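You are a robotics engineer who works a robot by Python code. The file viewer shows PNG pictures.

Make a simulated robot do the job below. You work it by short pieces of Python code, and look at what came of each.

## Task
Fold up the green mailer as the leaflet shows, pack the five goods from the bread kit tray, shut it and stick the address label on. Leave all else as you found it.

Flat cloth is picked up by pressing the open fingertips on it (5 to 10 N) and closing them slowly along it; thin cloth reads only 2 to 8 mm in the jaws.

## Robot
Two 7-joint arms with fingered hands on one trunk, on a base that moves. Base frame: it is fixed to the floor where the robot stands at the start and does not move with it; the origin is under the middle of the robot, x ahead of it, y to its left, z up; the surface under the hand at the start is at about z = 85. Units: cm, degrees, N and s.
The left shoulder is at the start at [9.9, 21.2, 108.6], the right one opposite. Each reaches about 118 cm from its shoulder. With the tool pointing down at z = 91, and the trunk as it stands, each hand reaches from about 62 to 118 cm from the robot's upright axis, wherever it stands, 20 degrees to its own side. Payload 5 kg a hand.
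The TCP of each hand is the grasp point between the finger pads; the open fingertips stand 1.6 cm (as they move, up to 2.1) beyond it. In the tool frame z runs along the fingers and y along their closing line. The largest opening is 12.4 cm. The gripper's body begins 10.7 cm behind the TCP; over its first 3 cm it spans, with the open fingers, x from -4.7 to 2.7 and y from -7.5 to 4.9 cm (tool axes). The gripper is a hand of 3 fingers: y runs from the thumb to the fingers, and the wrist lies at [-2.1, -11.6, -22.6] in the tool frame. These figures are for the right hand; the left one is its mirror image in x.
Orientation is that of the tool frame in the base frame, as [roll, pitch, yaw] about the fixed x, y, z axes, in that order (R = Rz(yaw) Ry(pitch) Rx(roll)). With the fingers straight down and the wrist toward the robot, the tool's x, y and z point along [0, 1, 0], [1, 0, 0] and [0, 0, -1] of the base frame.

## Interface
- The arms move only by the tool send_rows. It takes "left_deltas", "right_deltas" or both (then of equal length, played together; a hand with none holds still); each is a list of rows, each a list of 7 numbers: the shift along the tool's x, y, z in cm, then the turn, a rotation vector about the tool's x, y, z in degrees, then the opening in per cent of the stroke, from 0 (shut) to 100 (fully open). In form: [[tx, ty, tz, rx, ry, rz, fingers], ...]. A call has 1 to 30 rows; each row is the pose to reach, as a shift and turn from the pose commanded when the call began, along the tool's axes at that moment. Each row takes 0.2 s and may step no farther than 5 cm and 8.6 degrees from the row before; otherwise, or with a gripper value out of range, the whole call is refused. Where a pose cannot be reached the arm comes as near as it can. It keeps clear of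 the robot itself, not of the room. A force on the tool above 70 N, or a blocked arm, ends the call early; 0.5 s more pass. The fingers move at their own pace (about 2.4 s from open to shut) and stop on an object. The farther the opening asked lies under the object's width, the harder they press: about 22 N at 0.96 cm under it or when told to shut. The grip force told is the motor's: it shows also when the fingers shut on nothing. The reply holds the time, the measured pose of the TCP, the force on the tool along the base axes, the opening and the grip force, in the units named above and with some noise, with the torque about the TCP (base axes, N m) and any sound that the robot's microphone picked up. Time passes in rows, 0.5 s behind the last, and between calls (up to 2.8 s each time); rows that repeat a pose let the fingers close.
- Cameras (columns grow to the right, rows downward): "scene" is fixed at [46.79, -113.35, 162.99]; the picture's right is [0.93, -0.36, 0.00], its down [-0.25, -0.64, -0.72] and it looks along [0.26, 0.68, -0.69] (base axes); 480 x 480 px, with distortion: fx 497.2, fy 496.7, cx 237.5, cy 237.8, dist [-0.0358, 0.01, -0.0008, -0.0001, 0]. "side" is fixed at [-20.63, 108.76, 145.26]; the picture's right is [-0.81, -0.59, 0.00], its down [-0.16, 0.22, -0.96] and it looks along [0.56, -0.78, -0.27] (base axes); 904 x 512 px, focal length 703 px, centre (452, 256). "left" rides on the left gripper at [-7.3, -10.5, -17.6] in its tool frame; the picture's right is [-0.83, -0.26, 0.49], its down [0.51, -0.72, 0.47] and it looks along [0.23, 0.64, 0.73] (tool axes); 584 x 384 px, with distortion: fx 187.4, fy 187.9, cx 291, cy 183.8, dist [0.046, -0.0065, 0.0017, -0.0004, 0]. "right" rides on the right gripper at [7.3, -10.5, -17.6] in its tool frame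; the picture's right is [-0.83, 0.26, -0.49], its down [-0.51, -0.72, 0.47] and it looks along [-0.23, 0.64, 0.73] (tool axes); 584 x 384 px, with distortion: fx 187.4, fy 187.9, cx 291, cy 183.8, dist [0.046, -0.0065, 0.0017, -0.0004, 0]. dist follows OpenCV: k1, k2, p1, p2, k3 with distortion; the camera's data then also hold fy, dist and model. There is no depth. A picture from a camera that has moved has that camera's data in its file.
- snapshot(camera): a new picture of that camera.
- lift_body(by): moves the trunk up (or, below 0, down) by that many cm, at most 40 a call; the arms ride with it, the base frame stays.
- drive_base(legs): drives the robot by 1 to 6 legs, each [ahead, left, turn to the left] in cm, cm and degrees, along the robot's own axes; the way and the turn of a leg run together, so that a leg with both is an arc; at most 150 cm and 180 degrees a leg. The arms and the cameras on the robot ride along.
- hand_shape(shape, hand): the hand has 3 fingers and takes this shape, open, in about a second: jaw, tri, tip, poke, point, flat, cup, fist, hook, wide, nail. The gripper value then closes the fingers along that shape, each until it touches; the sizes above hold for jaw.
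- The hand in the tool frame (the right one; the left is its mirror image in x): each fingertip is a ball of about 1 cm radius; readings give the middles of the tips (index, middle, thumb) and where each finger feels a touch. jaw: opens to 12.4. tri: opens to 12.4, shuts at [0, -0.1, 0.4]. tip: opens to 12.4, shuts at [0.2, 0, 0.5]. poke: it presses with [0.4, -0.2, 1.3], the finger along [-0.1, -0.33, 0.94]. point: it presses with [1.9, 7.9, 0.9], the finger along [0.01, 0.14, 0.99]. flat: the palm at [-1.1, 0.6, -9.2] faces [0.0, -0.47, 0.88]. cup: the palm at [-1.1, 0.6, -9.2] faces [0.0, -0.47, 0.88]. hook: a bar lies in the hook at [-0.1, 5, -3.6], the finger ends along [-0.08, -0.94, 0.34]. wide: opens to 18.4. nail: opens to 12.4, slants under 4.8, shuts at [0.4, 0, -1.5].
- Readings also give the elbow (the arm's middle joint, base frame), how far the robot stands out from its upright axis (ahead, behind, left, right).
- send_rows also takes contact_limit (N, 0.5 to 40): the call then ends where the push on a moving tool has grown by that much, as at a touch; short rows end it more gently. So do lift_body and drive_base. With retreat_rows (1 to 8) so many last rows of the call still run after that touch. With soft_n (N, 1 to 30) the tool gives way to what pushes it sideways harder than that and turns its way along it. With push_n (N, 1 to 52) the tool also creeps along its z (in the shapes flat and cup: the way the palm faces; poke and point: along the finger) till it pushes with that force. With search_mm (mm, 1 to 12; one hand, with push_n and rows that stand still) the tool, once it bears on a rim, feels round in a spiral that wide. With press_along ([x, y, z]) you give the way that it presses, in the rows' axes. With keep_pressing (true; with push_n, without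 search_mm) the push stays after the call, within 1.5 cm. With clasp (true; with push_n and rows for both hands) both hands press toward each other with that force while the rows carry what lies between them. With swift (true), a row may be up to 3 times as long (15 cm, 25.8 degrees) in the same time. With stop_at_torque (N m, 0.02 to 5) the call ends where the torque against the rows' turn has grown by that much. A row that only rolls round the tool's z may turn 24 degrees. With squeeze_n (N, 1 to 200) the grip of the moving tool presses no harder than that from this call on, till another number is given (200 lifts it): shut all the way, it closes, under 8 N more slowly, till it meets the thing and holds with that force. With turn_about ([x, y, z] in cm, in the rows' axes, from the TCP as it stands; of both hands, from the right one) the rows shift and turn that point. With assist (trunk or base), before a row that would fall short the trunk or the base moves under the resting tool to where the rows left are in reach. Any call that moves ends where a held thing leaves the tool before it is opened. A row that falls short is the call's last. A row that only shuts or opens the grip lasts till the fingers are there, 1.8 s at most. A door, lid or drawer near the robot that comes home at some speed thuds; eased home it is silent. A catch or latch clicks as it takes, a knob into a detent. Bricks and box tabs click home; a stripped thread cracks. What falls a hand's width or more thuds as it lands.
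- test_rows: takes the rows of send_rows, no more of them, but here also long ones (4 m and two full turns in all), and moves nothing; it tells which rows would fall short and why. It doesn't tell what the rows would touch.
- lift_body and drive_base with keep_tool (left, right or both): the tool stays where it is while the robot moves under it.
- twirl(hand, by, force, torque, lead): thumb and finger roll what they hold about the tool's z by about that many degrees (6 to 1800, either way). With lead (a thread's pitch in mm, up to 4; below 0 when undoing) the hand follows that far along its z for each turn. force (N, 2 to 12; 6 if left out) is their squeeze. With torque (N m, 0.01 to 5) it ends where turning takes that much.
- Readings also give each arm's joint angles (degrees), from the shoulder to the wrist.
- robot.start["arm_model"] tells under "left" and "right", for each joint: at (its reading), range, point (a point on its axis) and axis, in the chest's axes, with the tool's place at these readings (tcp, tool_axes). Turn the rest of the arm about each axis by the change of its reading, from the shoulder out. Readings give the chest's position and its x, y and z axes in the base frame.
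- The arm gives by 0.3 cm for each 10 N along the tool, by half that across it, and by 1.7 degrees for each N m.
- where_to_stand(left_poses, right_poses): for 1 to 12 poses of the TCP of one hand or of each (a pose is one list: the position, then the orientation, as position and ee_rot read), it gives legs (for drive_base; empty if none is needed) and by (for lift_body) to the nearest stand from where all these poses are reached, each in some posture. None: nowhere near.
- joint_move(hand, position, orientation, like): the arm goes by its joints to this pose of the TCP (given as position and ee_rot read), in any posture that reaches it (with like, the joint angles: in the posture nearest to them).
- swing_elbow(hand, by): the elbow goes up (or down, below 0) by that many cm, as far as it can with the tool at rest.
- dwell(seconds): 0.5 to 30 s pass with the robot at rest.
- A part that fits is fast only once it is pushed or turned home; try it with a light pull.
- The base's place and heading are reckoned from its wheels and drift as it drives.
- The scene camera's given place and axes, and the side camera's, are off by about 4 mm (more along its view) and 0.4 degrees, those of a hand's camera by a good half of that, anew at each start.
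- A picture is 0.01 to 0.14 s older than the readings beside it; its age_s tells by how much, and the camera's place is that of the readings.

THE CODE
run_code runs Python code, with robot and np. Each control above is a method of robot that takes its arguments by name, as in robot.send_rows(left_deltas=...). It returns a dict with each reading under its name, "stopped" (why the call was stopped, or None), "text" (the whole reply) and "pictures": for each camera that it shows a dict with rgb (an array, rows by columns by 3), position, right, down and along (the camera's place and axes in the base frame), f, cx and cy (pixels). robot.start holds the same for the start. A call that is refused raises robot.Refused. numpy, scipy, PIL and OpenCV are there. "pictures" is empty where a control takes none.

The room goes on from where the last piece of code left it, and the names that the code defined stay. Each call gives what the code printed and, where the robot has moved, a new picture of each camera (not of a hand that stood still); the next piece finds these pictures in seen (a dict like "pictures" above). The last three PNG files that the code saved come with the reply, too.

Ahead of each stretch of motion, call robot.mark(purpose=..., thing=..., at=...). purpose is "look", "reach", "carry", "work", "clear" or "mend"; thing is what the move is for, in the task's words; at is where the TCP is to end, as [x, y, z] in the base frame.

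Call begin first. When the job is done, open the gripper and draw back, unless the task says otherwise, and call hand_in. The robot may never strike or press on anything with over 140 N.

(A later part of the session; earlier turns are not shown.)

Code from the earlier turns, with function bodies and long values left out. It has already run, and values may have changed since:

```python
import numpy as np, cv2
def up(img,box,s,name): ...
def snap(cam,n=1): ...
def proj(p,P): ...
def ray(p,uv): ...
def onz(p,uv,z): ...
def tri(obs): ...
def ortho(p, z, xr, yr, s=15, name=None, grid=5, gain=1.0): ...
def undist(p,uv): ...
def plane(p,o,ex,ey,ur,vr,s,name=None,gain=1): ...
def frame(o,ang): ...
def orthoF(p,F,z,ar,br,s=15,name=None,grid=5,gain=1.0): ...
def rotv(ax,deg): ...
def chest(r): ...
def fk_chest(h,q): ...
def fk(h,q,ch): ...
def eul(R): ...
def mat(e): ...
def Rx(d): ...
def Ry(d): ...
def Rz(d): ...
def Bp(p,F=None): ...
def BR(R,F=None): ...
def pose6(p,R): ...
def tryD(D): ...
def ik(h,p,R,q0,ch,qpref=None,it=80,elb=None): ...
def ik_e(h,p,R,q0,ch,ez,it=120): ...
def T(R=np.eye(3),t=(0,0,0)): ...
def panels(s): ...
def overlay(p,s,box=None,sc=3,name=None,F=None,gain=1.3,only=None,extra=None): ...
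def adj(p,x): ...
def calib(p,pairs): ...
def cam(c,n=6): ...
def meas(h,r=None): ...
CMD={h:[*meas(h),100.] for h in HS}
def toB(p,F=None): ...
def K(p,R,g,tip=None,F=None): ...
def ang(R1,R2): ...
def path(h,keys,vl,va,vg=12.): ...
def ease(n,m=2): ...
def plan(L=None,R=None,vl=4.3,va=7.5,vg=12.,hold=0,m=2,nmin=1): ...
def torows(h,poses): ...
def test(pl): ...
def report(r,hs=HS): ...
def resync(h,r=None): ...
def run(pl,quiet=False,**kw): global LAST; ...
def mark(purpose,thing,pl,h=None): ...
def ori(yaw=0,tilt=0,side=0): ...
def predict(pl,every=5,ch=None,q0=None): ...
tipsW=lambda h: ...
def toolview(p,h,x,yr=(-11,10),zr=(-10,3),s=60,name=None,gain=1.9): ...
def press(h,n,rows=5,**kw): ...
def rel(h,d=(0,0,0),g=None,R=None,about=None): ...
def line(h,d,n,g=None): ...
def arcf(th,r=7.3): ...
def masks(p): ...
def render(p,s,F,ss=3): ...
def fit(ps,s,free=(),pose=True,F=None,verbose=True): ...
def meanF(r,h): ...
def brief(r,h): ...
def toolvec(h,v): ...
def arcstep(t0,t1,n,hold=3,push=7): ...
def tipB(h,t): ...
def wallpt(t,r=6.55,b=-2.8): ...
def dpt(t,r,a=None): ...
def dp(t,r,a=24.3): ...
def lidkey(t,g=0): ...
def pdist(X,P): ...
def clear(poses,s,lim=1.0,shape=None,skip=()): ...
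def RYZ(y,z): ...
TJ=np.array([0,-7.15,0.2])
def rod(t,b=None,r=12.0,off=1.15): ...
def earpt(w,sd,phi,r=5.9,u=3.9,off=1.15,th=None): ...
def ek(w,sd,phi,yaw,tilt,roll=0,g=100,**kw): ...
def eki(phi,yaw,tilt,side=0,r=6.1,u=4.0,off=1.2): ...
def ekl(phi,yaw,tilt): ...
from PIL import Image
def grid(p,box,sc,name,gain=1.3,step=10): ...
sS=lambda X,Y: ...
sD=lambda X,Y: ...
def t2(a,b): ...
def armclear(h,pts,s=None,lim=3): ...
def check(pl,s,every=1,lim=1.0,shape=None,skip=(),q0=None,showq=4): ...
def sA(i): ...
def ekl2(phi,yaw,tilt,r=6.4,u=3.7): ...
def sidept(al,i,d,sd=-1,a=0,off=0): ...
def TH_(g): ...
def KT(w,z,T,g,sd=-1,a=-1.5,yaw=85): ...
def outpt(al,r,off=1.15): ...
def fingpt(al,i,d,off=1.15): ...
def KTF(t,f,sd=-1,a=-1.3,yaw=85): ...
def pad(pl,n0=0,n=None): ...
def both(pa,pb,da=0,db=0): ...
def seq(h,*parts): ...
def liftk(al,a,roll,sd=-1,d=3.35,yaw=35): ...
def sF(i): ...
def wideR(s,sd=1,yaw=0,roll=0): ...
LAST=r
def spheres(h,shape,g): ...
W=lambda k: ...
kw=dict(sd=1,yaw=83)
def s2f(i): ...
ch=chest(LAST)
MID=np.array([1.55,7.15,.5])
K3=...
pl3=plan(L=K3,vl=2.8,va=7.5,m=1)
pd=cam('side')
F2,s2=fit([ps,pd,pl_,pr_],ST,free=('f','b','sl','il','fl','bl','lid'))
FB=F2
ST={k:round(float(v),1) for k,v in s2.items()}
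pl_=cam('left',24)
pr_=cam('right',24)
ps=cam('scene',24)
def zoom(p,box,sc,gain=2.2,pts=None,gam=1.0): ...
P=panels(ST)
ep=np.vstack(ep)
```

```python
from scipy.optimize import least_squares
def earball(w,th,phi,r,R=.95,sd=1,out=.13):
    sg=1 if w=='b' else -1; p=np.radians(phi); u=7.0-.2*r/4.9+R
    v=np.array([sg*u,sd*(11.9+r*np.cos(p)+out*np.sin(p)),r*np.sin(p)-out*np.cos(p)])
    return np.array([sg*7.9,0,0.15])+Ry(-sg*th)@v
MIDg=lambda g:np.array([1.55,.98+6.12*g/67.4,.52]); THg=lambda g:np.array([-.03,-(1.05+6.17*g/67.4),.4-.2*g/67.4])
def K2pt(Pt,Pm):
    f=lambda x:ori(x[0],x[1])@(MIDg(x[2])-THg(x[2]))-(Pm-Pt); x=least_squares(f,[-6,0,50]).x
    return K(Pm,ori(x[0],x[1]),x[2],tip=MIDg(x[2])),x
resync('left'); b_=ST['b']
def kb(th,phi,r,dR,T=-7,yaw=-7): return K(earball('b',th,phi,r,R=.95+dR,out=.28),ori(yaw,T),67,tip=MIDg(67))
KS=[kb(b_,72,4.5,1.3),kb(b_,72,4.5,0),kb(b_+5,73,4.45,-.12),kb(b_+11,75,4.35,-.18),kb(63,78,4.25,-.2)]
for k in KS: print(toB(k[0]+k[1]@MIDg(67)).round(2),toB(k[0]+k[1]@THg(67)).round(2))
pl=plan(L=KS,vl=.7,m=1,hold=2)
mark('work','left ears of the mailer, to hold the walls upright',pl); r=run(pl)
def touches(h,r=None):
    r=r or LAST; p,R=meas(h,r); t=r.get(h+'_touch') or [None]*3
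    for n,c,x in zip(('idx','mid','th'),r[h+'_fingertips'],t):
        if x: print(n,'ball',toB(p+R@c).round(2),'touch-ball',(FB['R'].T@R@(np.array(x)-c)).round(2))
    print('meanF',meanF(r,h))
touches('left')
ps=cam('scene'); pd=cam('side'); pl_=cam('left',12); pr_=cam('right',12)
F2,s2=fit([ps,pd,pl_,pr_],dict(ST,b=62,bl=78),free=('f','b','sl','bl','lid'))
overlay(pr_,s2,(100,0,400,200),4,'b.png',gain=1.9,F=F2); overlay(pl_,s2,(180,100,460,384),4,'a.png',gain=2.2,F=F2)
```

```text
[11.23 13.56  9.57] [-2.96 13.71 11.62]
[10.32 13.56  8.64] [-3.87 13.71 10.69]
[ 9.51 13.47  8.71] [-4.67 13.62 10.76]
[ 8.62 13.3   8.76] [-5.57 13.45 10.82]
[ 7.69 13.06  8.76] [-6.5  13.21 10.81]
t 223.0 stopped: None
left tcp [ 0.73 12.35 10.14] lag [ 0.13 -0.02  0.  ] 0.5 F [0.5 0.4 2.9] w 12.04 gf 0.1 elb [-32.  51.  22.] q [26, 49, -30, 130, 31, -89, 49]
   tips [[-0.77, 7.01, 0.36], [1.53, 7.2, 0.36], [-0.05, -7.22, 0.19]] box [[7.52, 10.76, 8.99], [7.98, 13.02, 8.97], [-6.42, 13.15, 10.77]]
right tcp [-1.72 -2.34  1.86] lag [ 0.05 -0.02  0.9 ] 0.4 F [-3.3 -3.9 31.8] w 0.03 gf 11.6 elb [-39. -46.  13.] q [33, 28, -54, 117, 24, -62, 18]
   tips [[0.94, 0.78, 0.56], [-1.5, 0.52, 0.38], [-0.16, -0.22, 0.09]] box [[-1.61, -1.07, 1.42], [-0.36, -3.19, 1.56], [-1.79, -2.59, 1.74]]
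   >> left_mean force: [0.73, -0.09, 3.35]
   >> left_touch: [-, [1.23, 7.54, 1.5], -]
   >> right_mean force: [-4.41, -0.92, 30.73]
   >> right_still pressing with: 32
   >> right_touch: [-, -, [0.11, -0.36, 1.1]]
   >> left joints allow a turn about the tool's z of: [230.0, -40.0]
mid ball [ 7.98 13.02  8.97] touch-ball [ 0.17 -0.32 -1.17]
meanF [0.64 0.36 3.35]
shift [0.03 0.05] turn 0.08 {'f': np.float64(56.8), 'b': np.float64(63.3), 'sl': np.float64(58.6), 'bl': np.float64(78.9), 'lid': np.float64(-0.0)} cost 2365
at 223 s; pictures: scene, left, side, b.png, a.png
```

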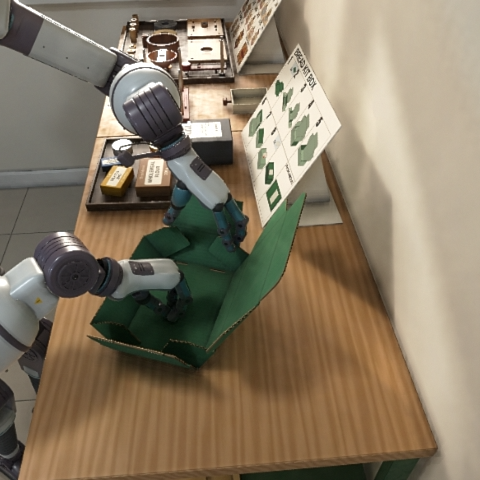

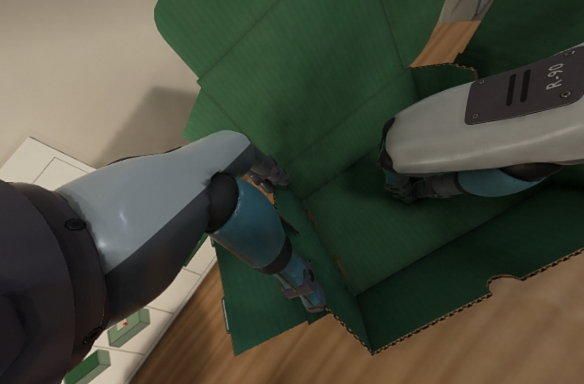

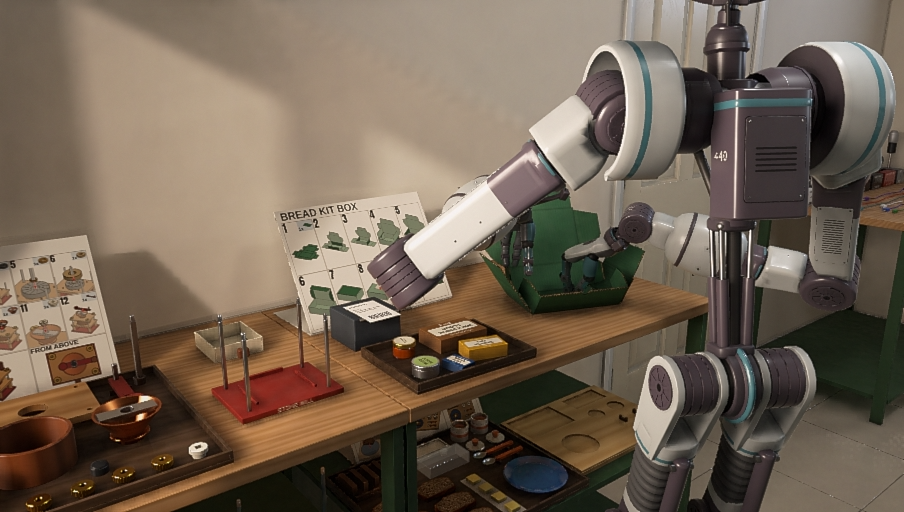

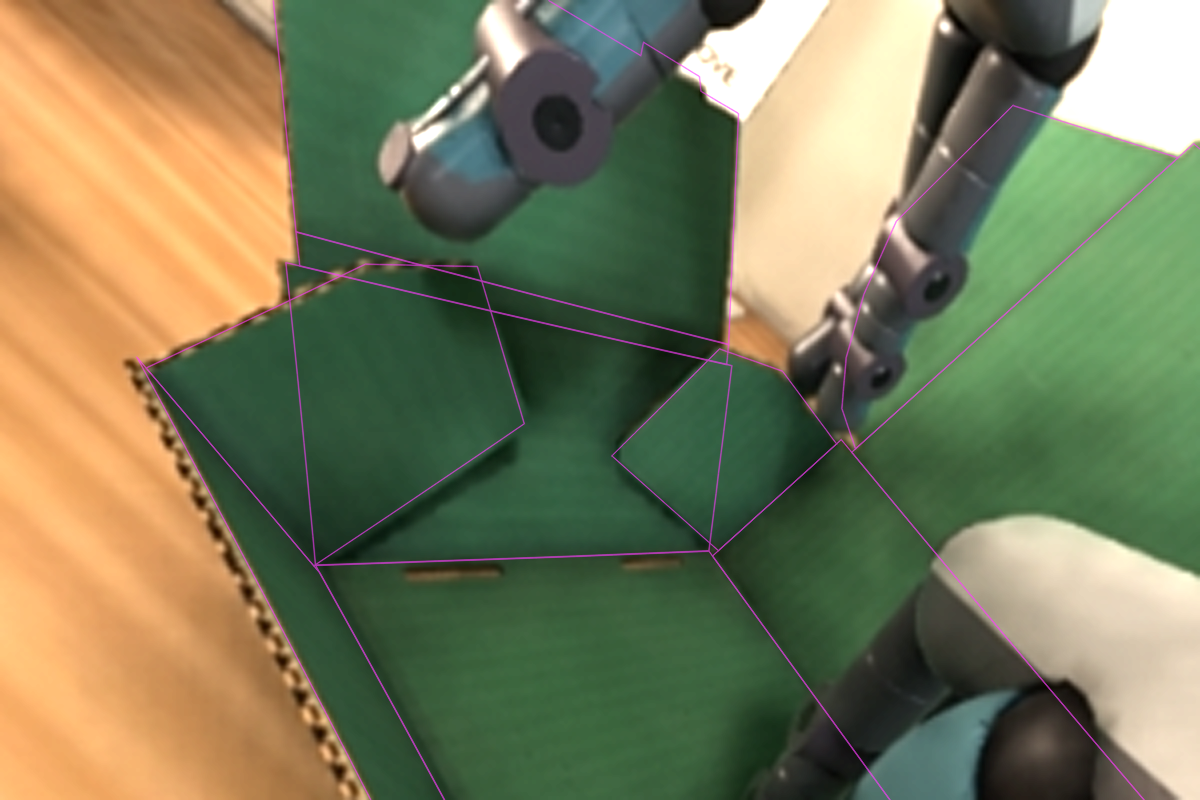

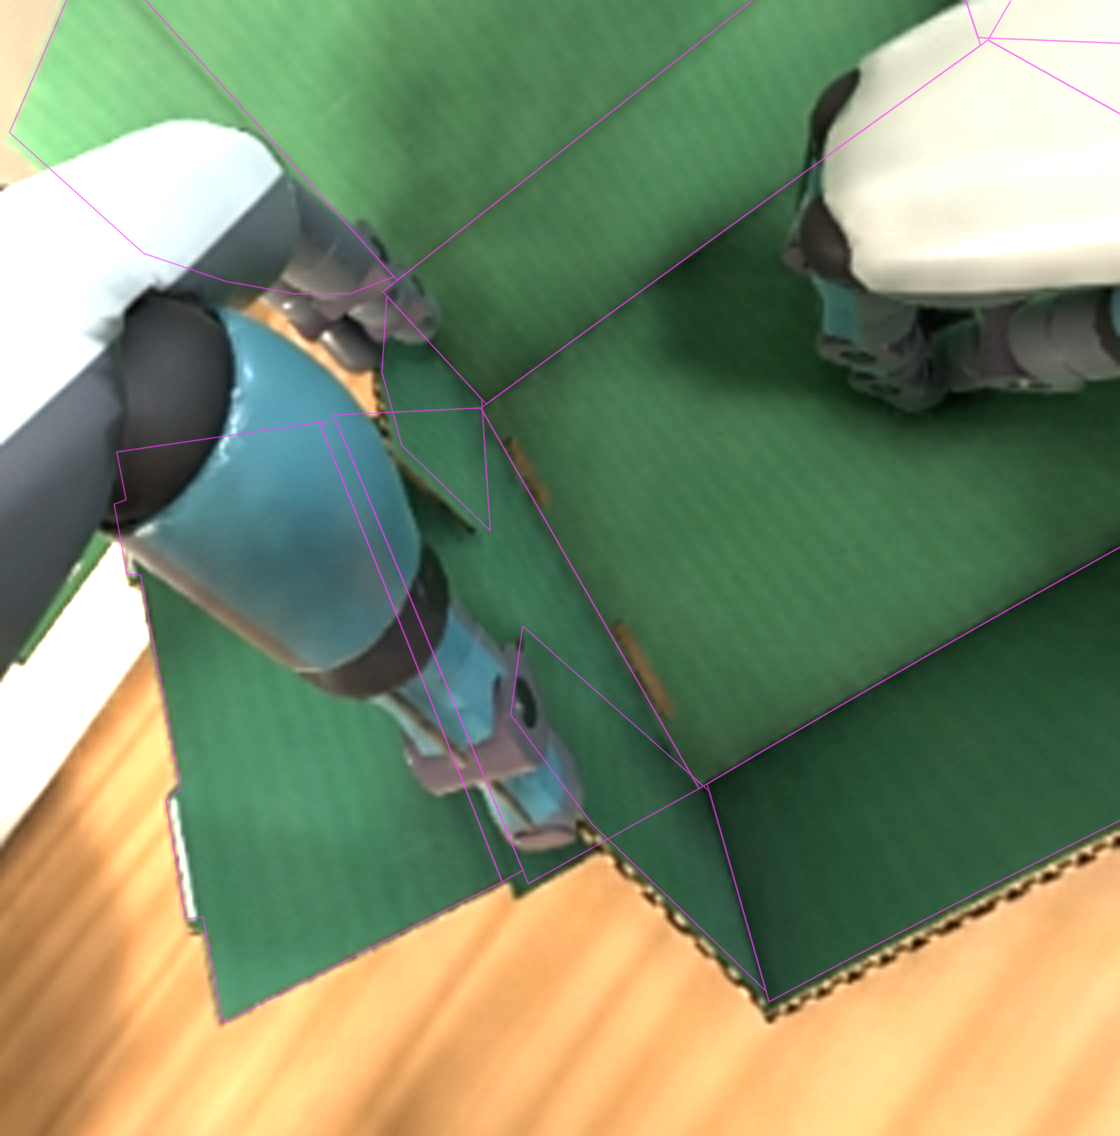

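```python
FB=F2; ST={k:round(float(v),1) for k,v in s2.items()}; f_=ST['f']
eb=lambda th,phi,r,dR=-.2:earball('b',th,phi,r,R=.95+dR,out=.28)
ef=lambda th,phi,r,dR=-.2:earball('f',th,phi,r,R=1.0+dR,out=.15)
pairs=[(np.array([-7.5,13.15,10.3]),eb(70,80,4.15)),(ef(f_,76.4,4.5,.55),eb(76,82,4.05)),(ef(f_,76.4,4.5,-.05),eb(77,82,4.05)),(ef(f_+9,78,4.35),eb(77,82,4.05)),(ef(77,82,4.15),eb(77,82,4.05))]
KS=[]
for Pt,Pm in pairs:
    k,x=K2pt(Pt,Pm); KS.append(k); print(Pt.round(2),Pm.round(2),x.round(1))
pl=plan(L=KS,vl=.6,va=2.5,vg=3,m=1,hold=2)
check(pl,dict(ST,b=77),lim=1.5,every=4,skip=('bl','fl'))
print(clear({'right':tuple(CMD['right'])},dict(ST,b=88,f=88),lim=2.5))
```

```text
[-7.5  13.15 10.3 ] [ 6.7  12.9   8.65] [-7.4 -5.4 66.8]
[-8.85 13.1   9.53] [ 5.88 12.74  8.47] [-7.6 -2.9 69.4]
[-8.52 13.1   9.02] [ 5.74 12.74  8.43] [-7.8 -1.1 66.7]
[-7.17 12.95  8.83] [ 5.74 12.74  8.43] [-8.  -0.5 59.2]
[-5.63 12.63  8.5 ] [ 5.74 12.74  8.43] [-7.4  1.  50.6]
0  l[ 0.3 12.3 10.1] g67  q[26, 49, -30, 130, 31, -89, 49] elb[-32.  51.  22.] | l.idx1/lid:1.5 l.mid1/dl:1.2
4  l[-1.5 12.2  9.2] g69  q[21, 51, -30, 134, 25, -84, 51] elb[-35.  52.  22.] | 
8  l[-0.6 12.1  9. ] g58  q[21, 51, -30, 133, 23, -83, 51] elb[-35.  52.  22.] | 
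12  l[ 0.  11.9  8.9] g51  q[21, 50, -30, 133, 22, -82, 51] elb[-35.  52.  21.] | 
13  l[ 0.  11.9  8.9] g51  q[21, 50, -30, 133, 22, -82, 51] elb[-35.  52.  21.] | 
r.thtip/base:-0.7 r.th2/f:1.0 r.thtip/table:-0.5
at 223 s; pictures: none, as the robot has not moved
```

```python
def Kfix(Pt,Pm,g):
    k,x=K2pt(Pt,Pm); return K(Pm,ori(x[0],x[1]),g,tip=MIDg(g))
KA=[Kfix(*pairs[0],67),Kfix(np.array([-8.5,13.1,9.7]),pairs[2][1],67),Kfix(*pairs[2],67)]
pA=plan(L=KA,vl=.6,va=1.5,m=1)['left']
pB=[K2pt(ef(th,np.interp(th,[f_,77],[76.4,82]),np.interp(th,[f_,77],[4.5,4.15]),np.interp(th,[f_,f_+6],[-.05,-.2])),eb(77,82,4.05))[0] for th in np.linspace(f_,77,7)[1:]]
pl={'left':pA+pB+[pB[-1]]*2}; print([round(k[2],1) for k in pl['left']])
mark('work','left ears of the mailer, to hold the walls upright',pl); r=run(pl); touches('left')
ps=cam('scene'); pd=cam('side'); pl_=cam('left',12); pr_=cam('right',12)
F2,s2=fit([ps,pd,pl_,pr_],dict(ST,b=76,bl=82,f=76,fl=82),free=('f','b','sl','bl','fl','lid'))
overlay(pr_,s2,(100,0,400,200),4,'b.png',gain=1.9,F=F2); overlay(pl_,s2,(180,100,460,384),4,'a.png',gain=2.2,F=F2)
```

```text
[67.0, 67.0, 67.0, 67.0, 67.0, 67.0, 67.0, 63.7, 60.9, 58.2, 55.6, 53.1, 50.6, 50.6, 50.6]
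t 226.6 stopped: None
left tcp [1.00e-02 1.20e+01 9.04e+00] lag [0.01 0.07 0.18] 0.5 F [ 1.9 -0.6  7. ] w 7.79 gf 2.6 elb [-35.  52.  21.] q [21, 50, -30, 133, 22, -83, 51]
   tips [[-0.76, 5.05, 0.45], [1.58, 5.31, 0.32], [0.04, -4.61, 0.35]] box [[4.93, 10.61, 8.65], [5.48, 12.9, 8.8], [-4.55, 12.62, 8.63]]
right tcp [-1.77 -2.39  1.85] lag [ 0.03 -0.03  0.89] 0.5 F [-2.8 -3.8 30.6] w 0.03 gf 11.8 elb [-39. -46.  13.] q [33, 28, -54, 117, 24, -62, 18]
   tips [[0.94, 0.78, 0.56], [-1.5, 0.52, 0.38], [-0.16, -0.22, 0.09]] box [[-1.66, -1.13, 1.41], [-0.42, -3.24, 1.55], [-1.84, -2.64, 1.73]]
   >> left_mean force: [1.06, -0.61, 3.82]
   >> left_touch: [-, [1.33, 5.22, 1.54], [-0.07, -5.12, 1.59]]
   >> right_mean force: [-4.72, -1.34, 30.93]
   >> right_still pressing with: 32
   >> right_touch: [-, -, [0.08, -0.35, 1.1]]
   >> left joints allow a turn about the tool's z of: [240.0, -40.0]
mid ball [ 5.48 12.9   8.8 ] touch-ball [-0.1  -0.23 -1.22]
th ball [-4.55 12.62  8.63] touch-ball [-0.5  -0.04 -1.25]
meanF [1.22 0.13 3.82]
shift [ 0.09 -0.13] turn 0.17 {'f': np.float64(79.0), 'b': np.float64(80.6), 'sl': np.float64(48.5), 'bl': np.float64(80.7), 'fl': np.float64(87.6), 'lid': np.float64(-2.2)} cost 5088
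at 227 s; pictures: scene, left, side, b.png, a.png
```

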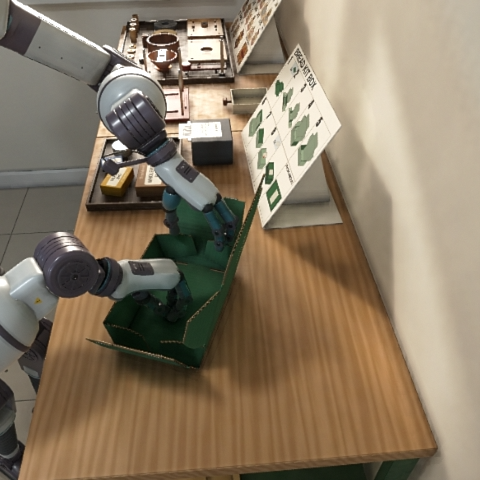

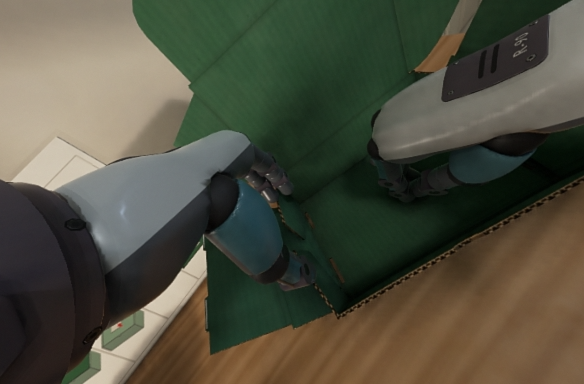

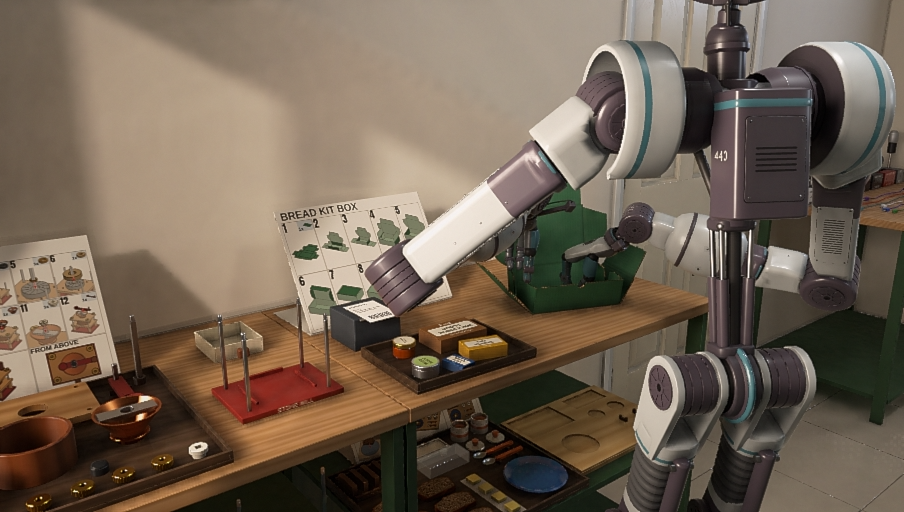

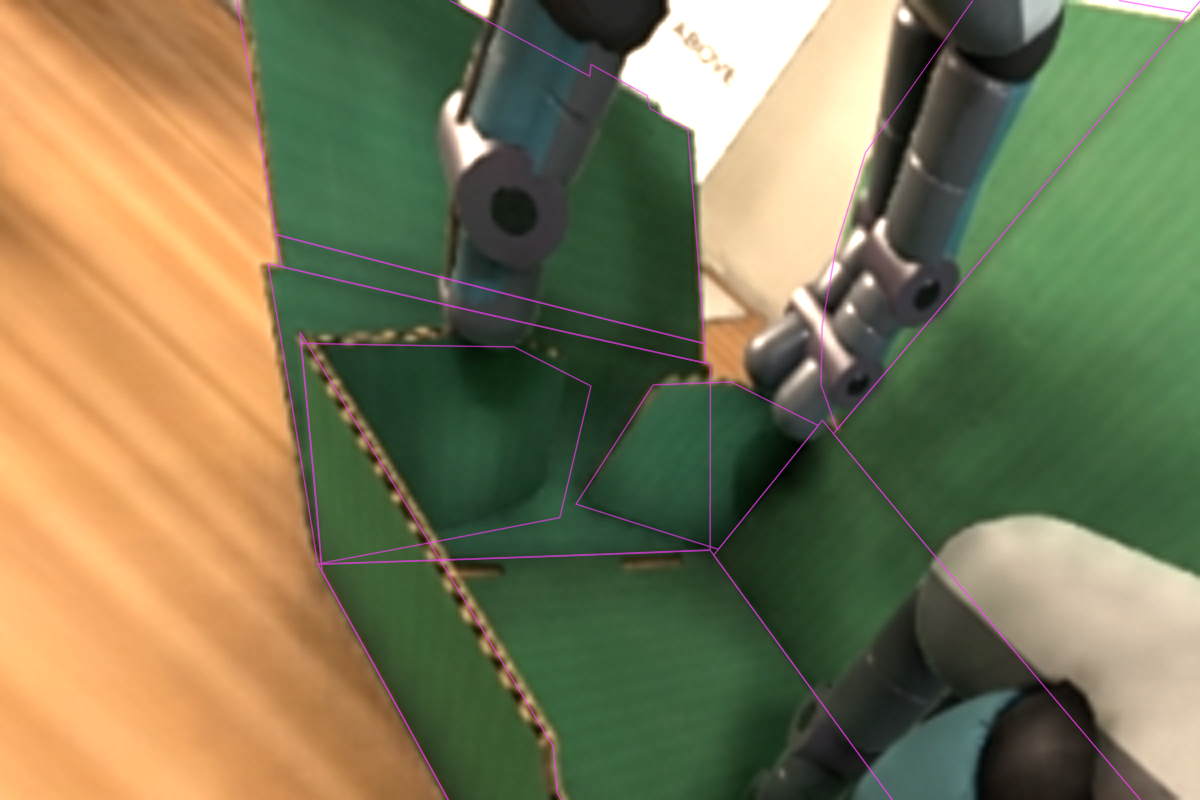

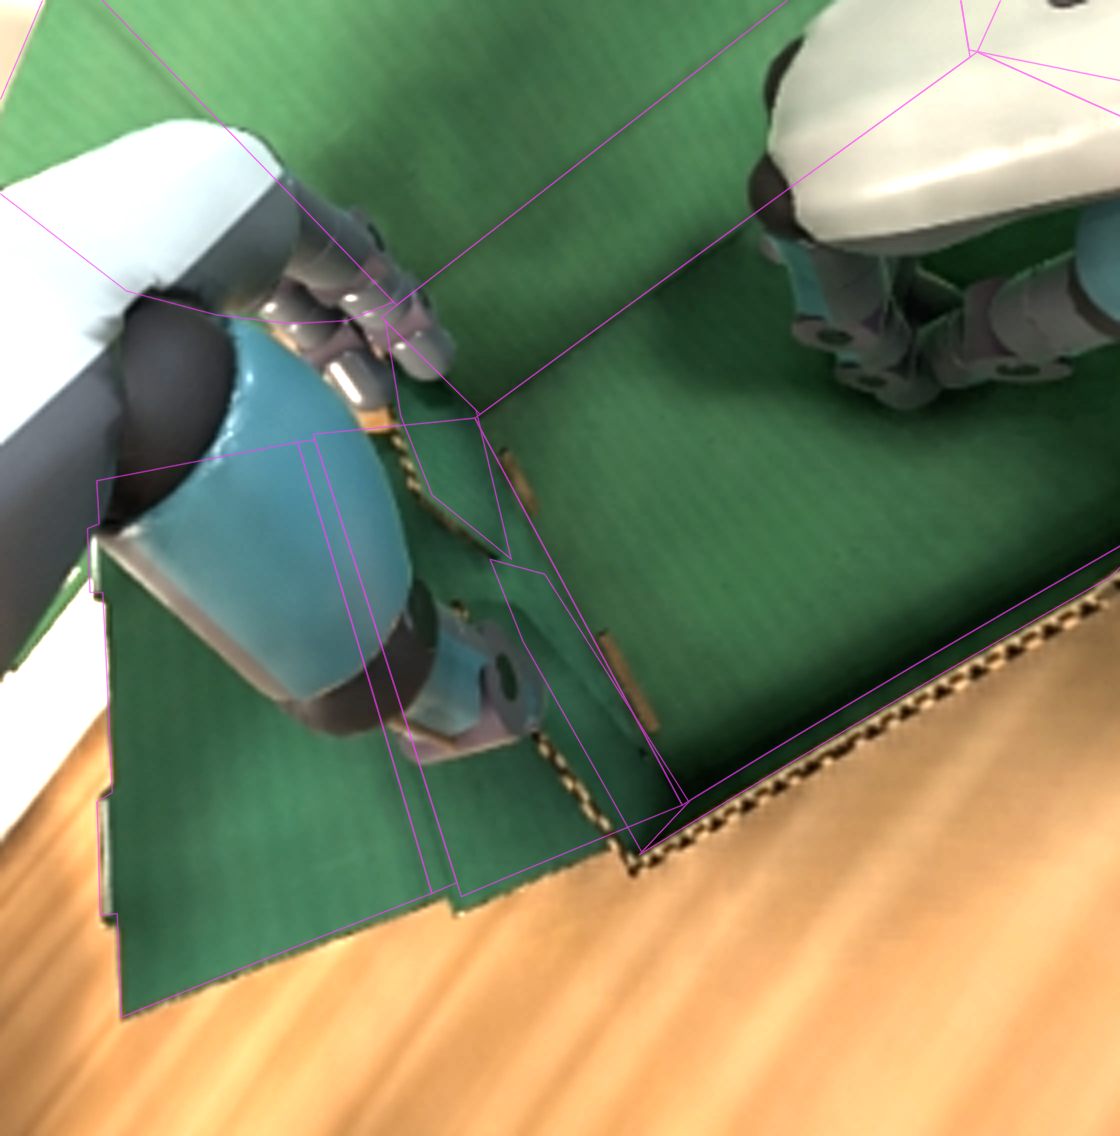

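```python
FB=F2; ST={k:round(float(v),1) for k,v in s2.items()}; ST.update(fl=80,bl=80); print(ST)
KR=[rel('right',(0.5,0,5),g=0),K((-0.5,-3.5,15),ori(42,10),5),K((-1,-12,20.5),ori(62,20),20),K((-1.3,-22,19),ori(80,38),38),KT(-15.0,8.0,53,45,a=-1.3)]
pl=plan(R=KR,vl=3.6,va=7,vg=7,m=1)
check(pl,ST,lim=2,showq=3);
```

```text
{'f': 79.0, 'b': 80.6, 'lid': -2.2, 'dr': 26.0, 'br': 84.8, 'fr': 87.1, 'bl': 80, 'fl': 80, 'sr': 62.6, 'ir': 0.5, 'sl': 48.5, 'il': -4.9}
0  r[-1.7 -2.2  2.7] g0  q[34, 28, -54, 118, 25, -64, 18] elb[-39. -46.  13.] | r.thtip/base:1.0 r.thtip/table:1.2
1  r[-1.4 -2.2  6.1] g0  | 
2  r[-1.  -2.4  9.6] g1  | 
3  r[-0.6 -3.  13. ] g3  q[41, 28, -50, 123, 34, -71, 17] elb[-35. -48.  16.] | 
4  r[-0.5 -4.1 16.2] g7  | 
5  r[-0.7 -6.6 18.4] g11  | 
6  r[-0.9 -9.2 19.8] g15  q[45, 40, -44, 124, 61, -60, -4] elb[-36. -56.  22.] | 
7  r[ -1.  -11.9  20.5] g20  | 
8  r[ -1.1 -14.7  20.4] g25  | 
9  r[ -1.2 -17.5  20.1] g30  q[40, 49, -37, 115, 101, -53, -46] elb[-42. -61.  25.] | 
10  r[ -1.3 -20.1  19.6] g34  | 
11  r[ -1.3 -22.3  18.8] g39  | 
12  r[ -1.3 -23.8  16.2] g42  q[31, 45, -28, 98, 128, -68, -79] elb[-45. -58.  21.] | 
13  r[ -1.2 -24.8  12.9] g44  | 
14  r[ -1.1 -25.2  11.2] g45  q[29, 40, -26, 88, 134, -75, -89] elb[-45. -55.  18.] |
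at 227 s; pictures: none, as the robot has not moved
```

```python
mark('reach','right inner wall of the mailer',pl); r=run(pl); resync('right'); touches('left')
ps=cam('scene'); pd=cam('side'); pl_=cam('left',12); pr_=cam('right',12)
F2,s2=fit([ps,pd,pl_,pr_],ST,free=('f','b','sr','ir','lid','sl'))
overlay(ps,s2,(60,150,320,400),4,'a.png',gain=1.5,F=F2); overlay(pl_,s2,(250,0,584,340),3,'b.png',gain=2.2,F=F2)
```

```text
t 230.5 stopped: None
left tcp [ 0.28 12.13  9.2 ] lag [0.33 0.08 0.34] 0.7 F [0.5 0.6 9.7] w 9.31 gf 0.4 elb [-35.  52.  21.] q [21, 50, -30, 133, 22, -83, 51]
   tips [[-0.77, 5.5, 0.44], [1.57, 5.55, 0.42], [0.11, -5.6, 0.47]] box [[5.64, 10.66, 8.8], [5.99, 12.97, 8.84], [-5.25, 12.98, 8.68]]
right tcp [ -1.08 -25.06  10.72] lag [ 0.05  0.11 -0.49] 0.6 F [0.2 0.1 0.5] w 5.39 gf 0.1 elb [-45. -55.  17.] q [28, 39, -24, 88, 132, -76, -89]
   tips [[0.83, 3.69, 0.45], [-1.58, 3.74, 0.44], [-0.04, -3.78, 0.32]] box [[-1.71, -22.41, 13.38], [0.69, -22.59, 13.45], [-1.18, -27.08, 7.51]]
   >> left_touch: [-, [1.33, 5.49, 1.56], [0.04, -6.27, 1.56]]
   >> right joints allow a turn about the tool's z of: [70.0, -110.0]
mid ball [ 5.99 12.97  8.84] touch-ball [-0.08 -0.22 -1.14]
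th ball [-5.25 12.98  8.68] touch-ball [-0.66  0.03 -1.1 ]
meanF None
shift [-0.03  0.13] turn -0.15 {'f': np.float64(78.4), 'b': np.float64(79.0), 'sr': np.float64(60.4), 'ir': np.float64(-0.0), 'lid': np.float64(-2.4), 'sl': np.float64(48.7)} cost 1468
at 230 s; pictures: scene, right, left, side, a.png, b.png
```

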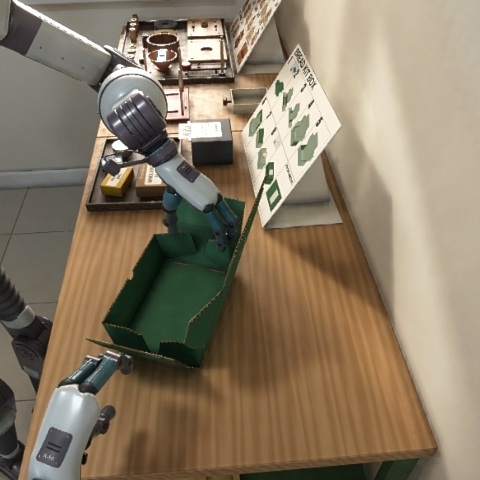

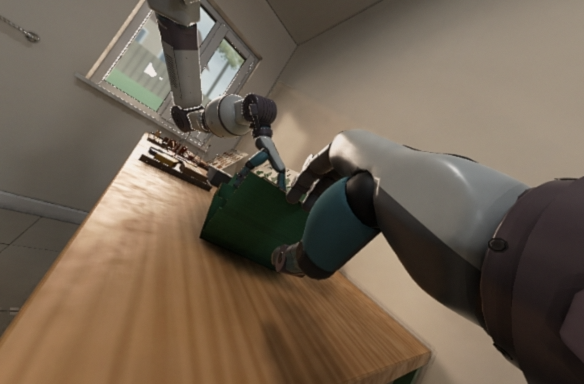

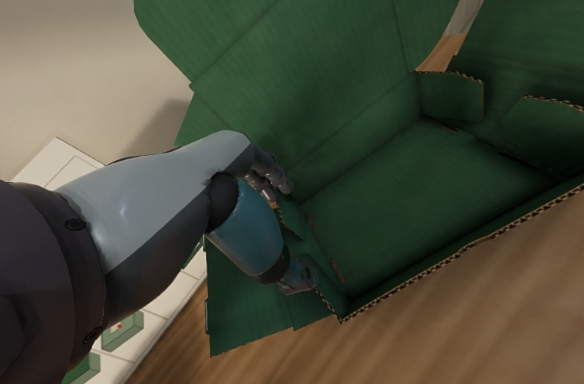

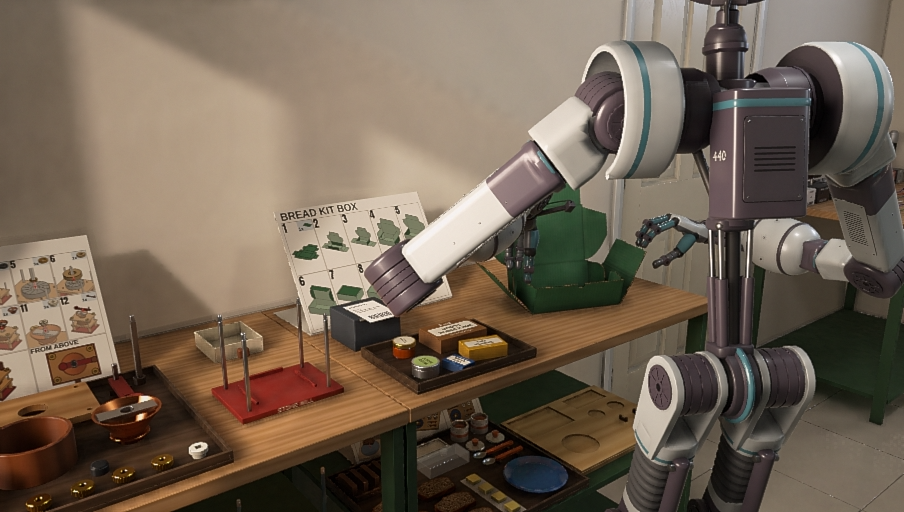

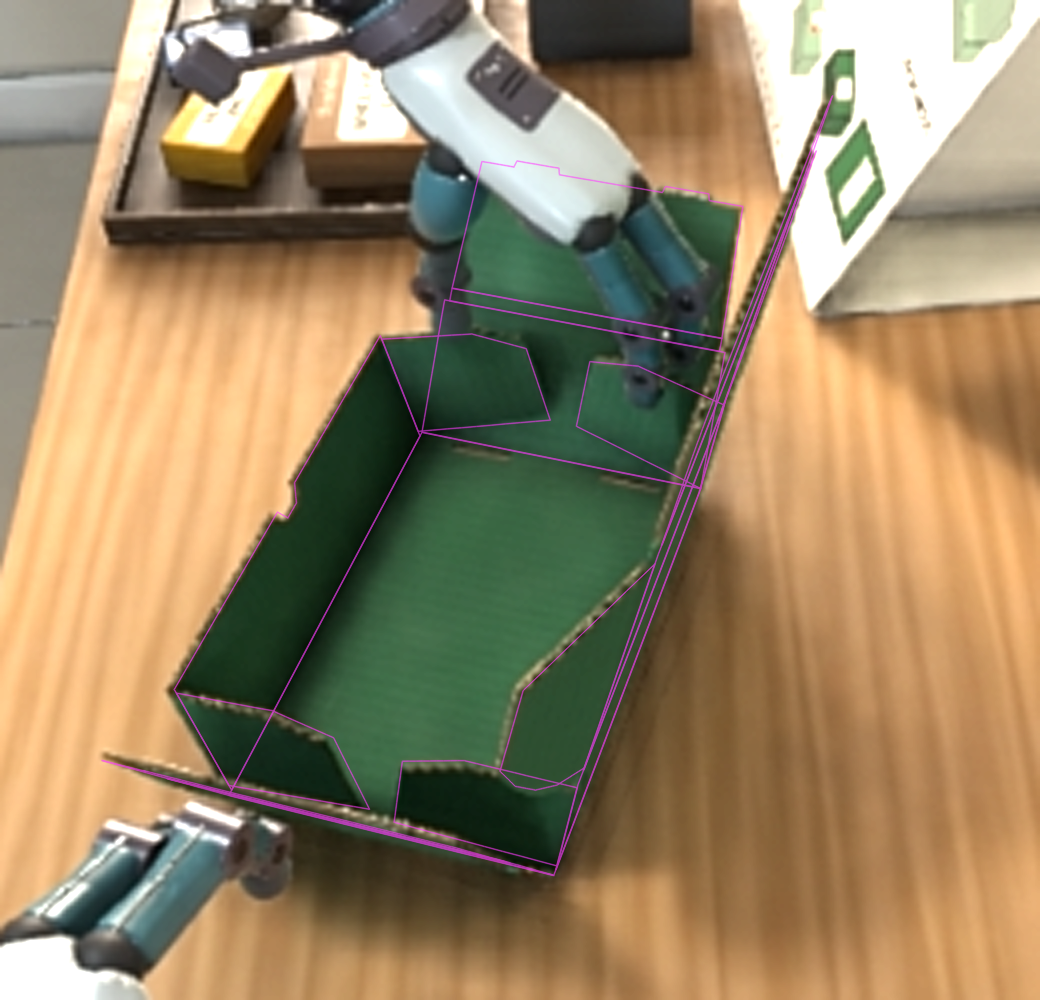

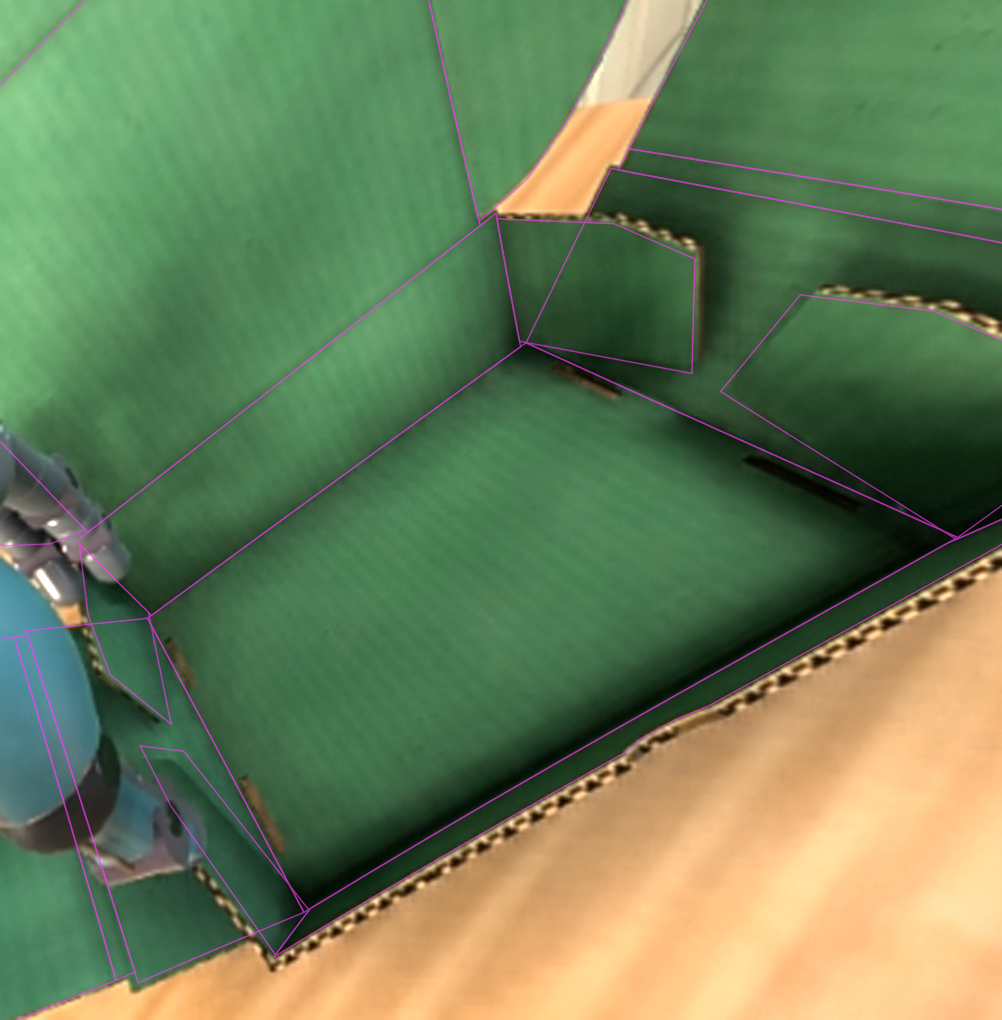

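```python
FB=F2; ST={k:round(float(v),1) for k,v in s2.items()}
FG=lambda g:np.array([-.35,.98+6.12*g/100,.5])
def KF(w,z,T,g,sd=-1,a=-.4,yaw=86): return K((a,sd*(12.2-w),z),ori(-sd*yaw,T),g,tip=FG(g)*[-sd,1,1])
KS=[KF(-8.6,12.2,53,45),KF(*fingpt(70,0,6.1),54,45),KF(*fingpt(86,5,5.7),54,45),KF(*fingpt(90,30,5.3),51,45),KF(*fingpt(90,55,5.0),46,45)]
for k in KS: print(toB(k[0]+k[1]@FG(45)).round(2),toB(k[0]+k[1]@TH_(45)).round(2))
pl=plan(R=KS,vl=1.2,va=4,m=1,hold=2)
check(pl,ST,lim=1,every=4,skip=('ir','sr','tr'))
mark('work','right inner wall of the mailer',pl); r=run(pl); touches('left'); touches('right')
def look(s,free,cams=('scene','side','left','right')):
    global ps,pd,pl_,pr_,F2,s2
    ps=cam('scene'); pd=cam('side'); pl_=cam('left',12); pr_=cam('right',12)
    F2,s2=fit([dict(scene=ps,side=pd,left=pl_,right=pr_)[c] for c in cams],s,free=free)
look(dict(ST,sr=90,ir=55,fr=92,br=92),('f','b','sr','ir','lid','fr','br'))
overlay(ps,s2,(60,200,280,400),5,'a.png',gain=1.5,F=F2); overlay(pl_,s2,(380,0,584,240),5,'b.png',gain=2.4,F=F2)
```

```text
[ -0.4 -20.8  12.2] [ -1.08 -25.45   6.31]
[ -0.4  -18.12  13.05] [ -1.07 -22.67   7.08]
[ -0.4  -13.78  13.9 ] [ -1.07 -18.33   7.93]
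[ -0.4  -10.36  13.34] [ -1.09 -15.22   7.62]
[-0.4  -8.44 11.93] [ -1.12 -13.78   6.65]
0  r[ -1.  -24.8  10.3] g45  q[28, 38, -25, 88, 132, -76, -89] elb[-45. -55.  17.] | 
4  r[ -0.9 -20.6  10.3] g45  q[28, 36, -26, 90, 130, -74, -88] elb[-44. -53.  16.] | 
8  r[ -0.9 -16.1  11.2] g45  q[28, 34, -28, 93, 128, -70, -86] elb[-44. -52.  15.] | 
12  r[ -1.  -11.8  10. ] g45  q[30, 34, -33, 96, 121, -64, -81] elb[-42. -51.  15.] | r.thtip/fr:0.7
15  r[ -1.  -11.4   9.6] g45  q[31, 34, -34, 97, 119, -63, -80] elb[-42. -51.  15.] | r.thtip/fr:0.4
t 234.2 stopped: None
left tcp [ 0.27 11.99  9.19] lag [0.32 0.07 0.33] 0.7 F [1.1 0.9 9.9] w 9.31 gf 0.2 elb [-35.  52.  21.] q [21, 50, -30, 133, 22, -83, 51]
   tips [[-0.77, 5.5, 0.44], [1.57, 5.55, 0.42], [0.14, -5.67, 0.38]] box [[5.63, 10.53, 8.79], [5.98, 12.84, 8.83], [-5.34, 12.86, 8.76]]
right tcp [ -0.92 -11.54   9.49] lag [ 0.04 -0.18 -0.1 ] 0.4 F [-0.2 -2.1  1.3] w 5.59 gf 0.0 elb [-42. -51.  15.] q [31, 34, -34, 96, 119, -64, -80]
   tips [[0.93, 3.79, 0.54], [-1.58, 3.74, 0.44], [0.0, -3.89, 0.24]] box [[-1.62, -8.45, 11.83], [0.88, -8.74, 11.85], [-1.11, -14.08, 6.54]]
   >> left_mean force: [1.25, 0.29, 9.76]
   >> left_touch: [-, [1.27, 5.44, 1.63], [0.04, -6.16, 1.38]]
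   >> right_mean force: [-0.8, -1.58, 1.32]
   >> right_touch: [[1.41, 4.19, 1.64], -, -]
   >> right joints allow a turn about the tool's z of: [50.0, -120.0]
mid ball [ 5.98 12.84  8.83] touch-ball [-0.14 -0.27 -1.21]
th ball [-5.34 12.86  8.76] touch-ball [-0.49 -0.03 -1.01]
meanF [0.84 0.97 9.76]
idx ball [-1.62 -8.45 11.83] touch-ball [-0.4   1.1  -0.48]
meanF [ 0.28 -1.75  1.32]
shift [0.02 0.07] turn 0.01 {'f': np.float64(78.3), 'b': np.float64(80.2), 'sr': np.float64(93.7), 'ir': np.float64(50.9), 'lid': np.float64(-3.3), 'fr': np.float64(93.4), 'br': np.float64(92.2)} cost 2300
at 234 s; pictures: scene, right, side, a.png, b.png
```

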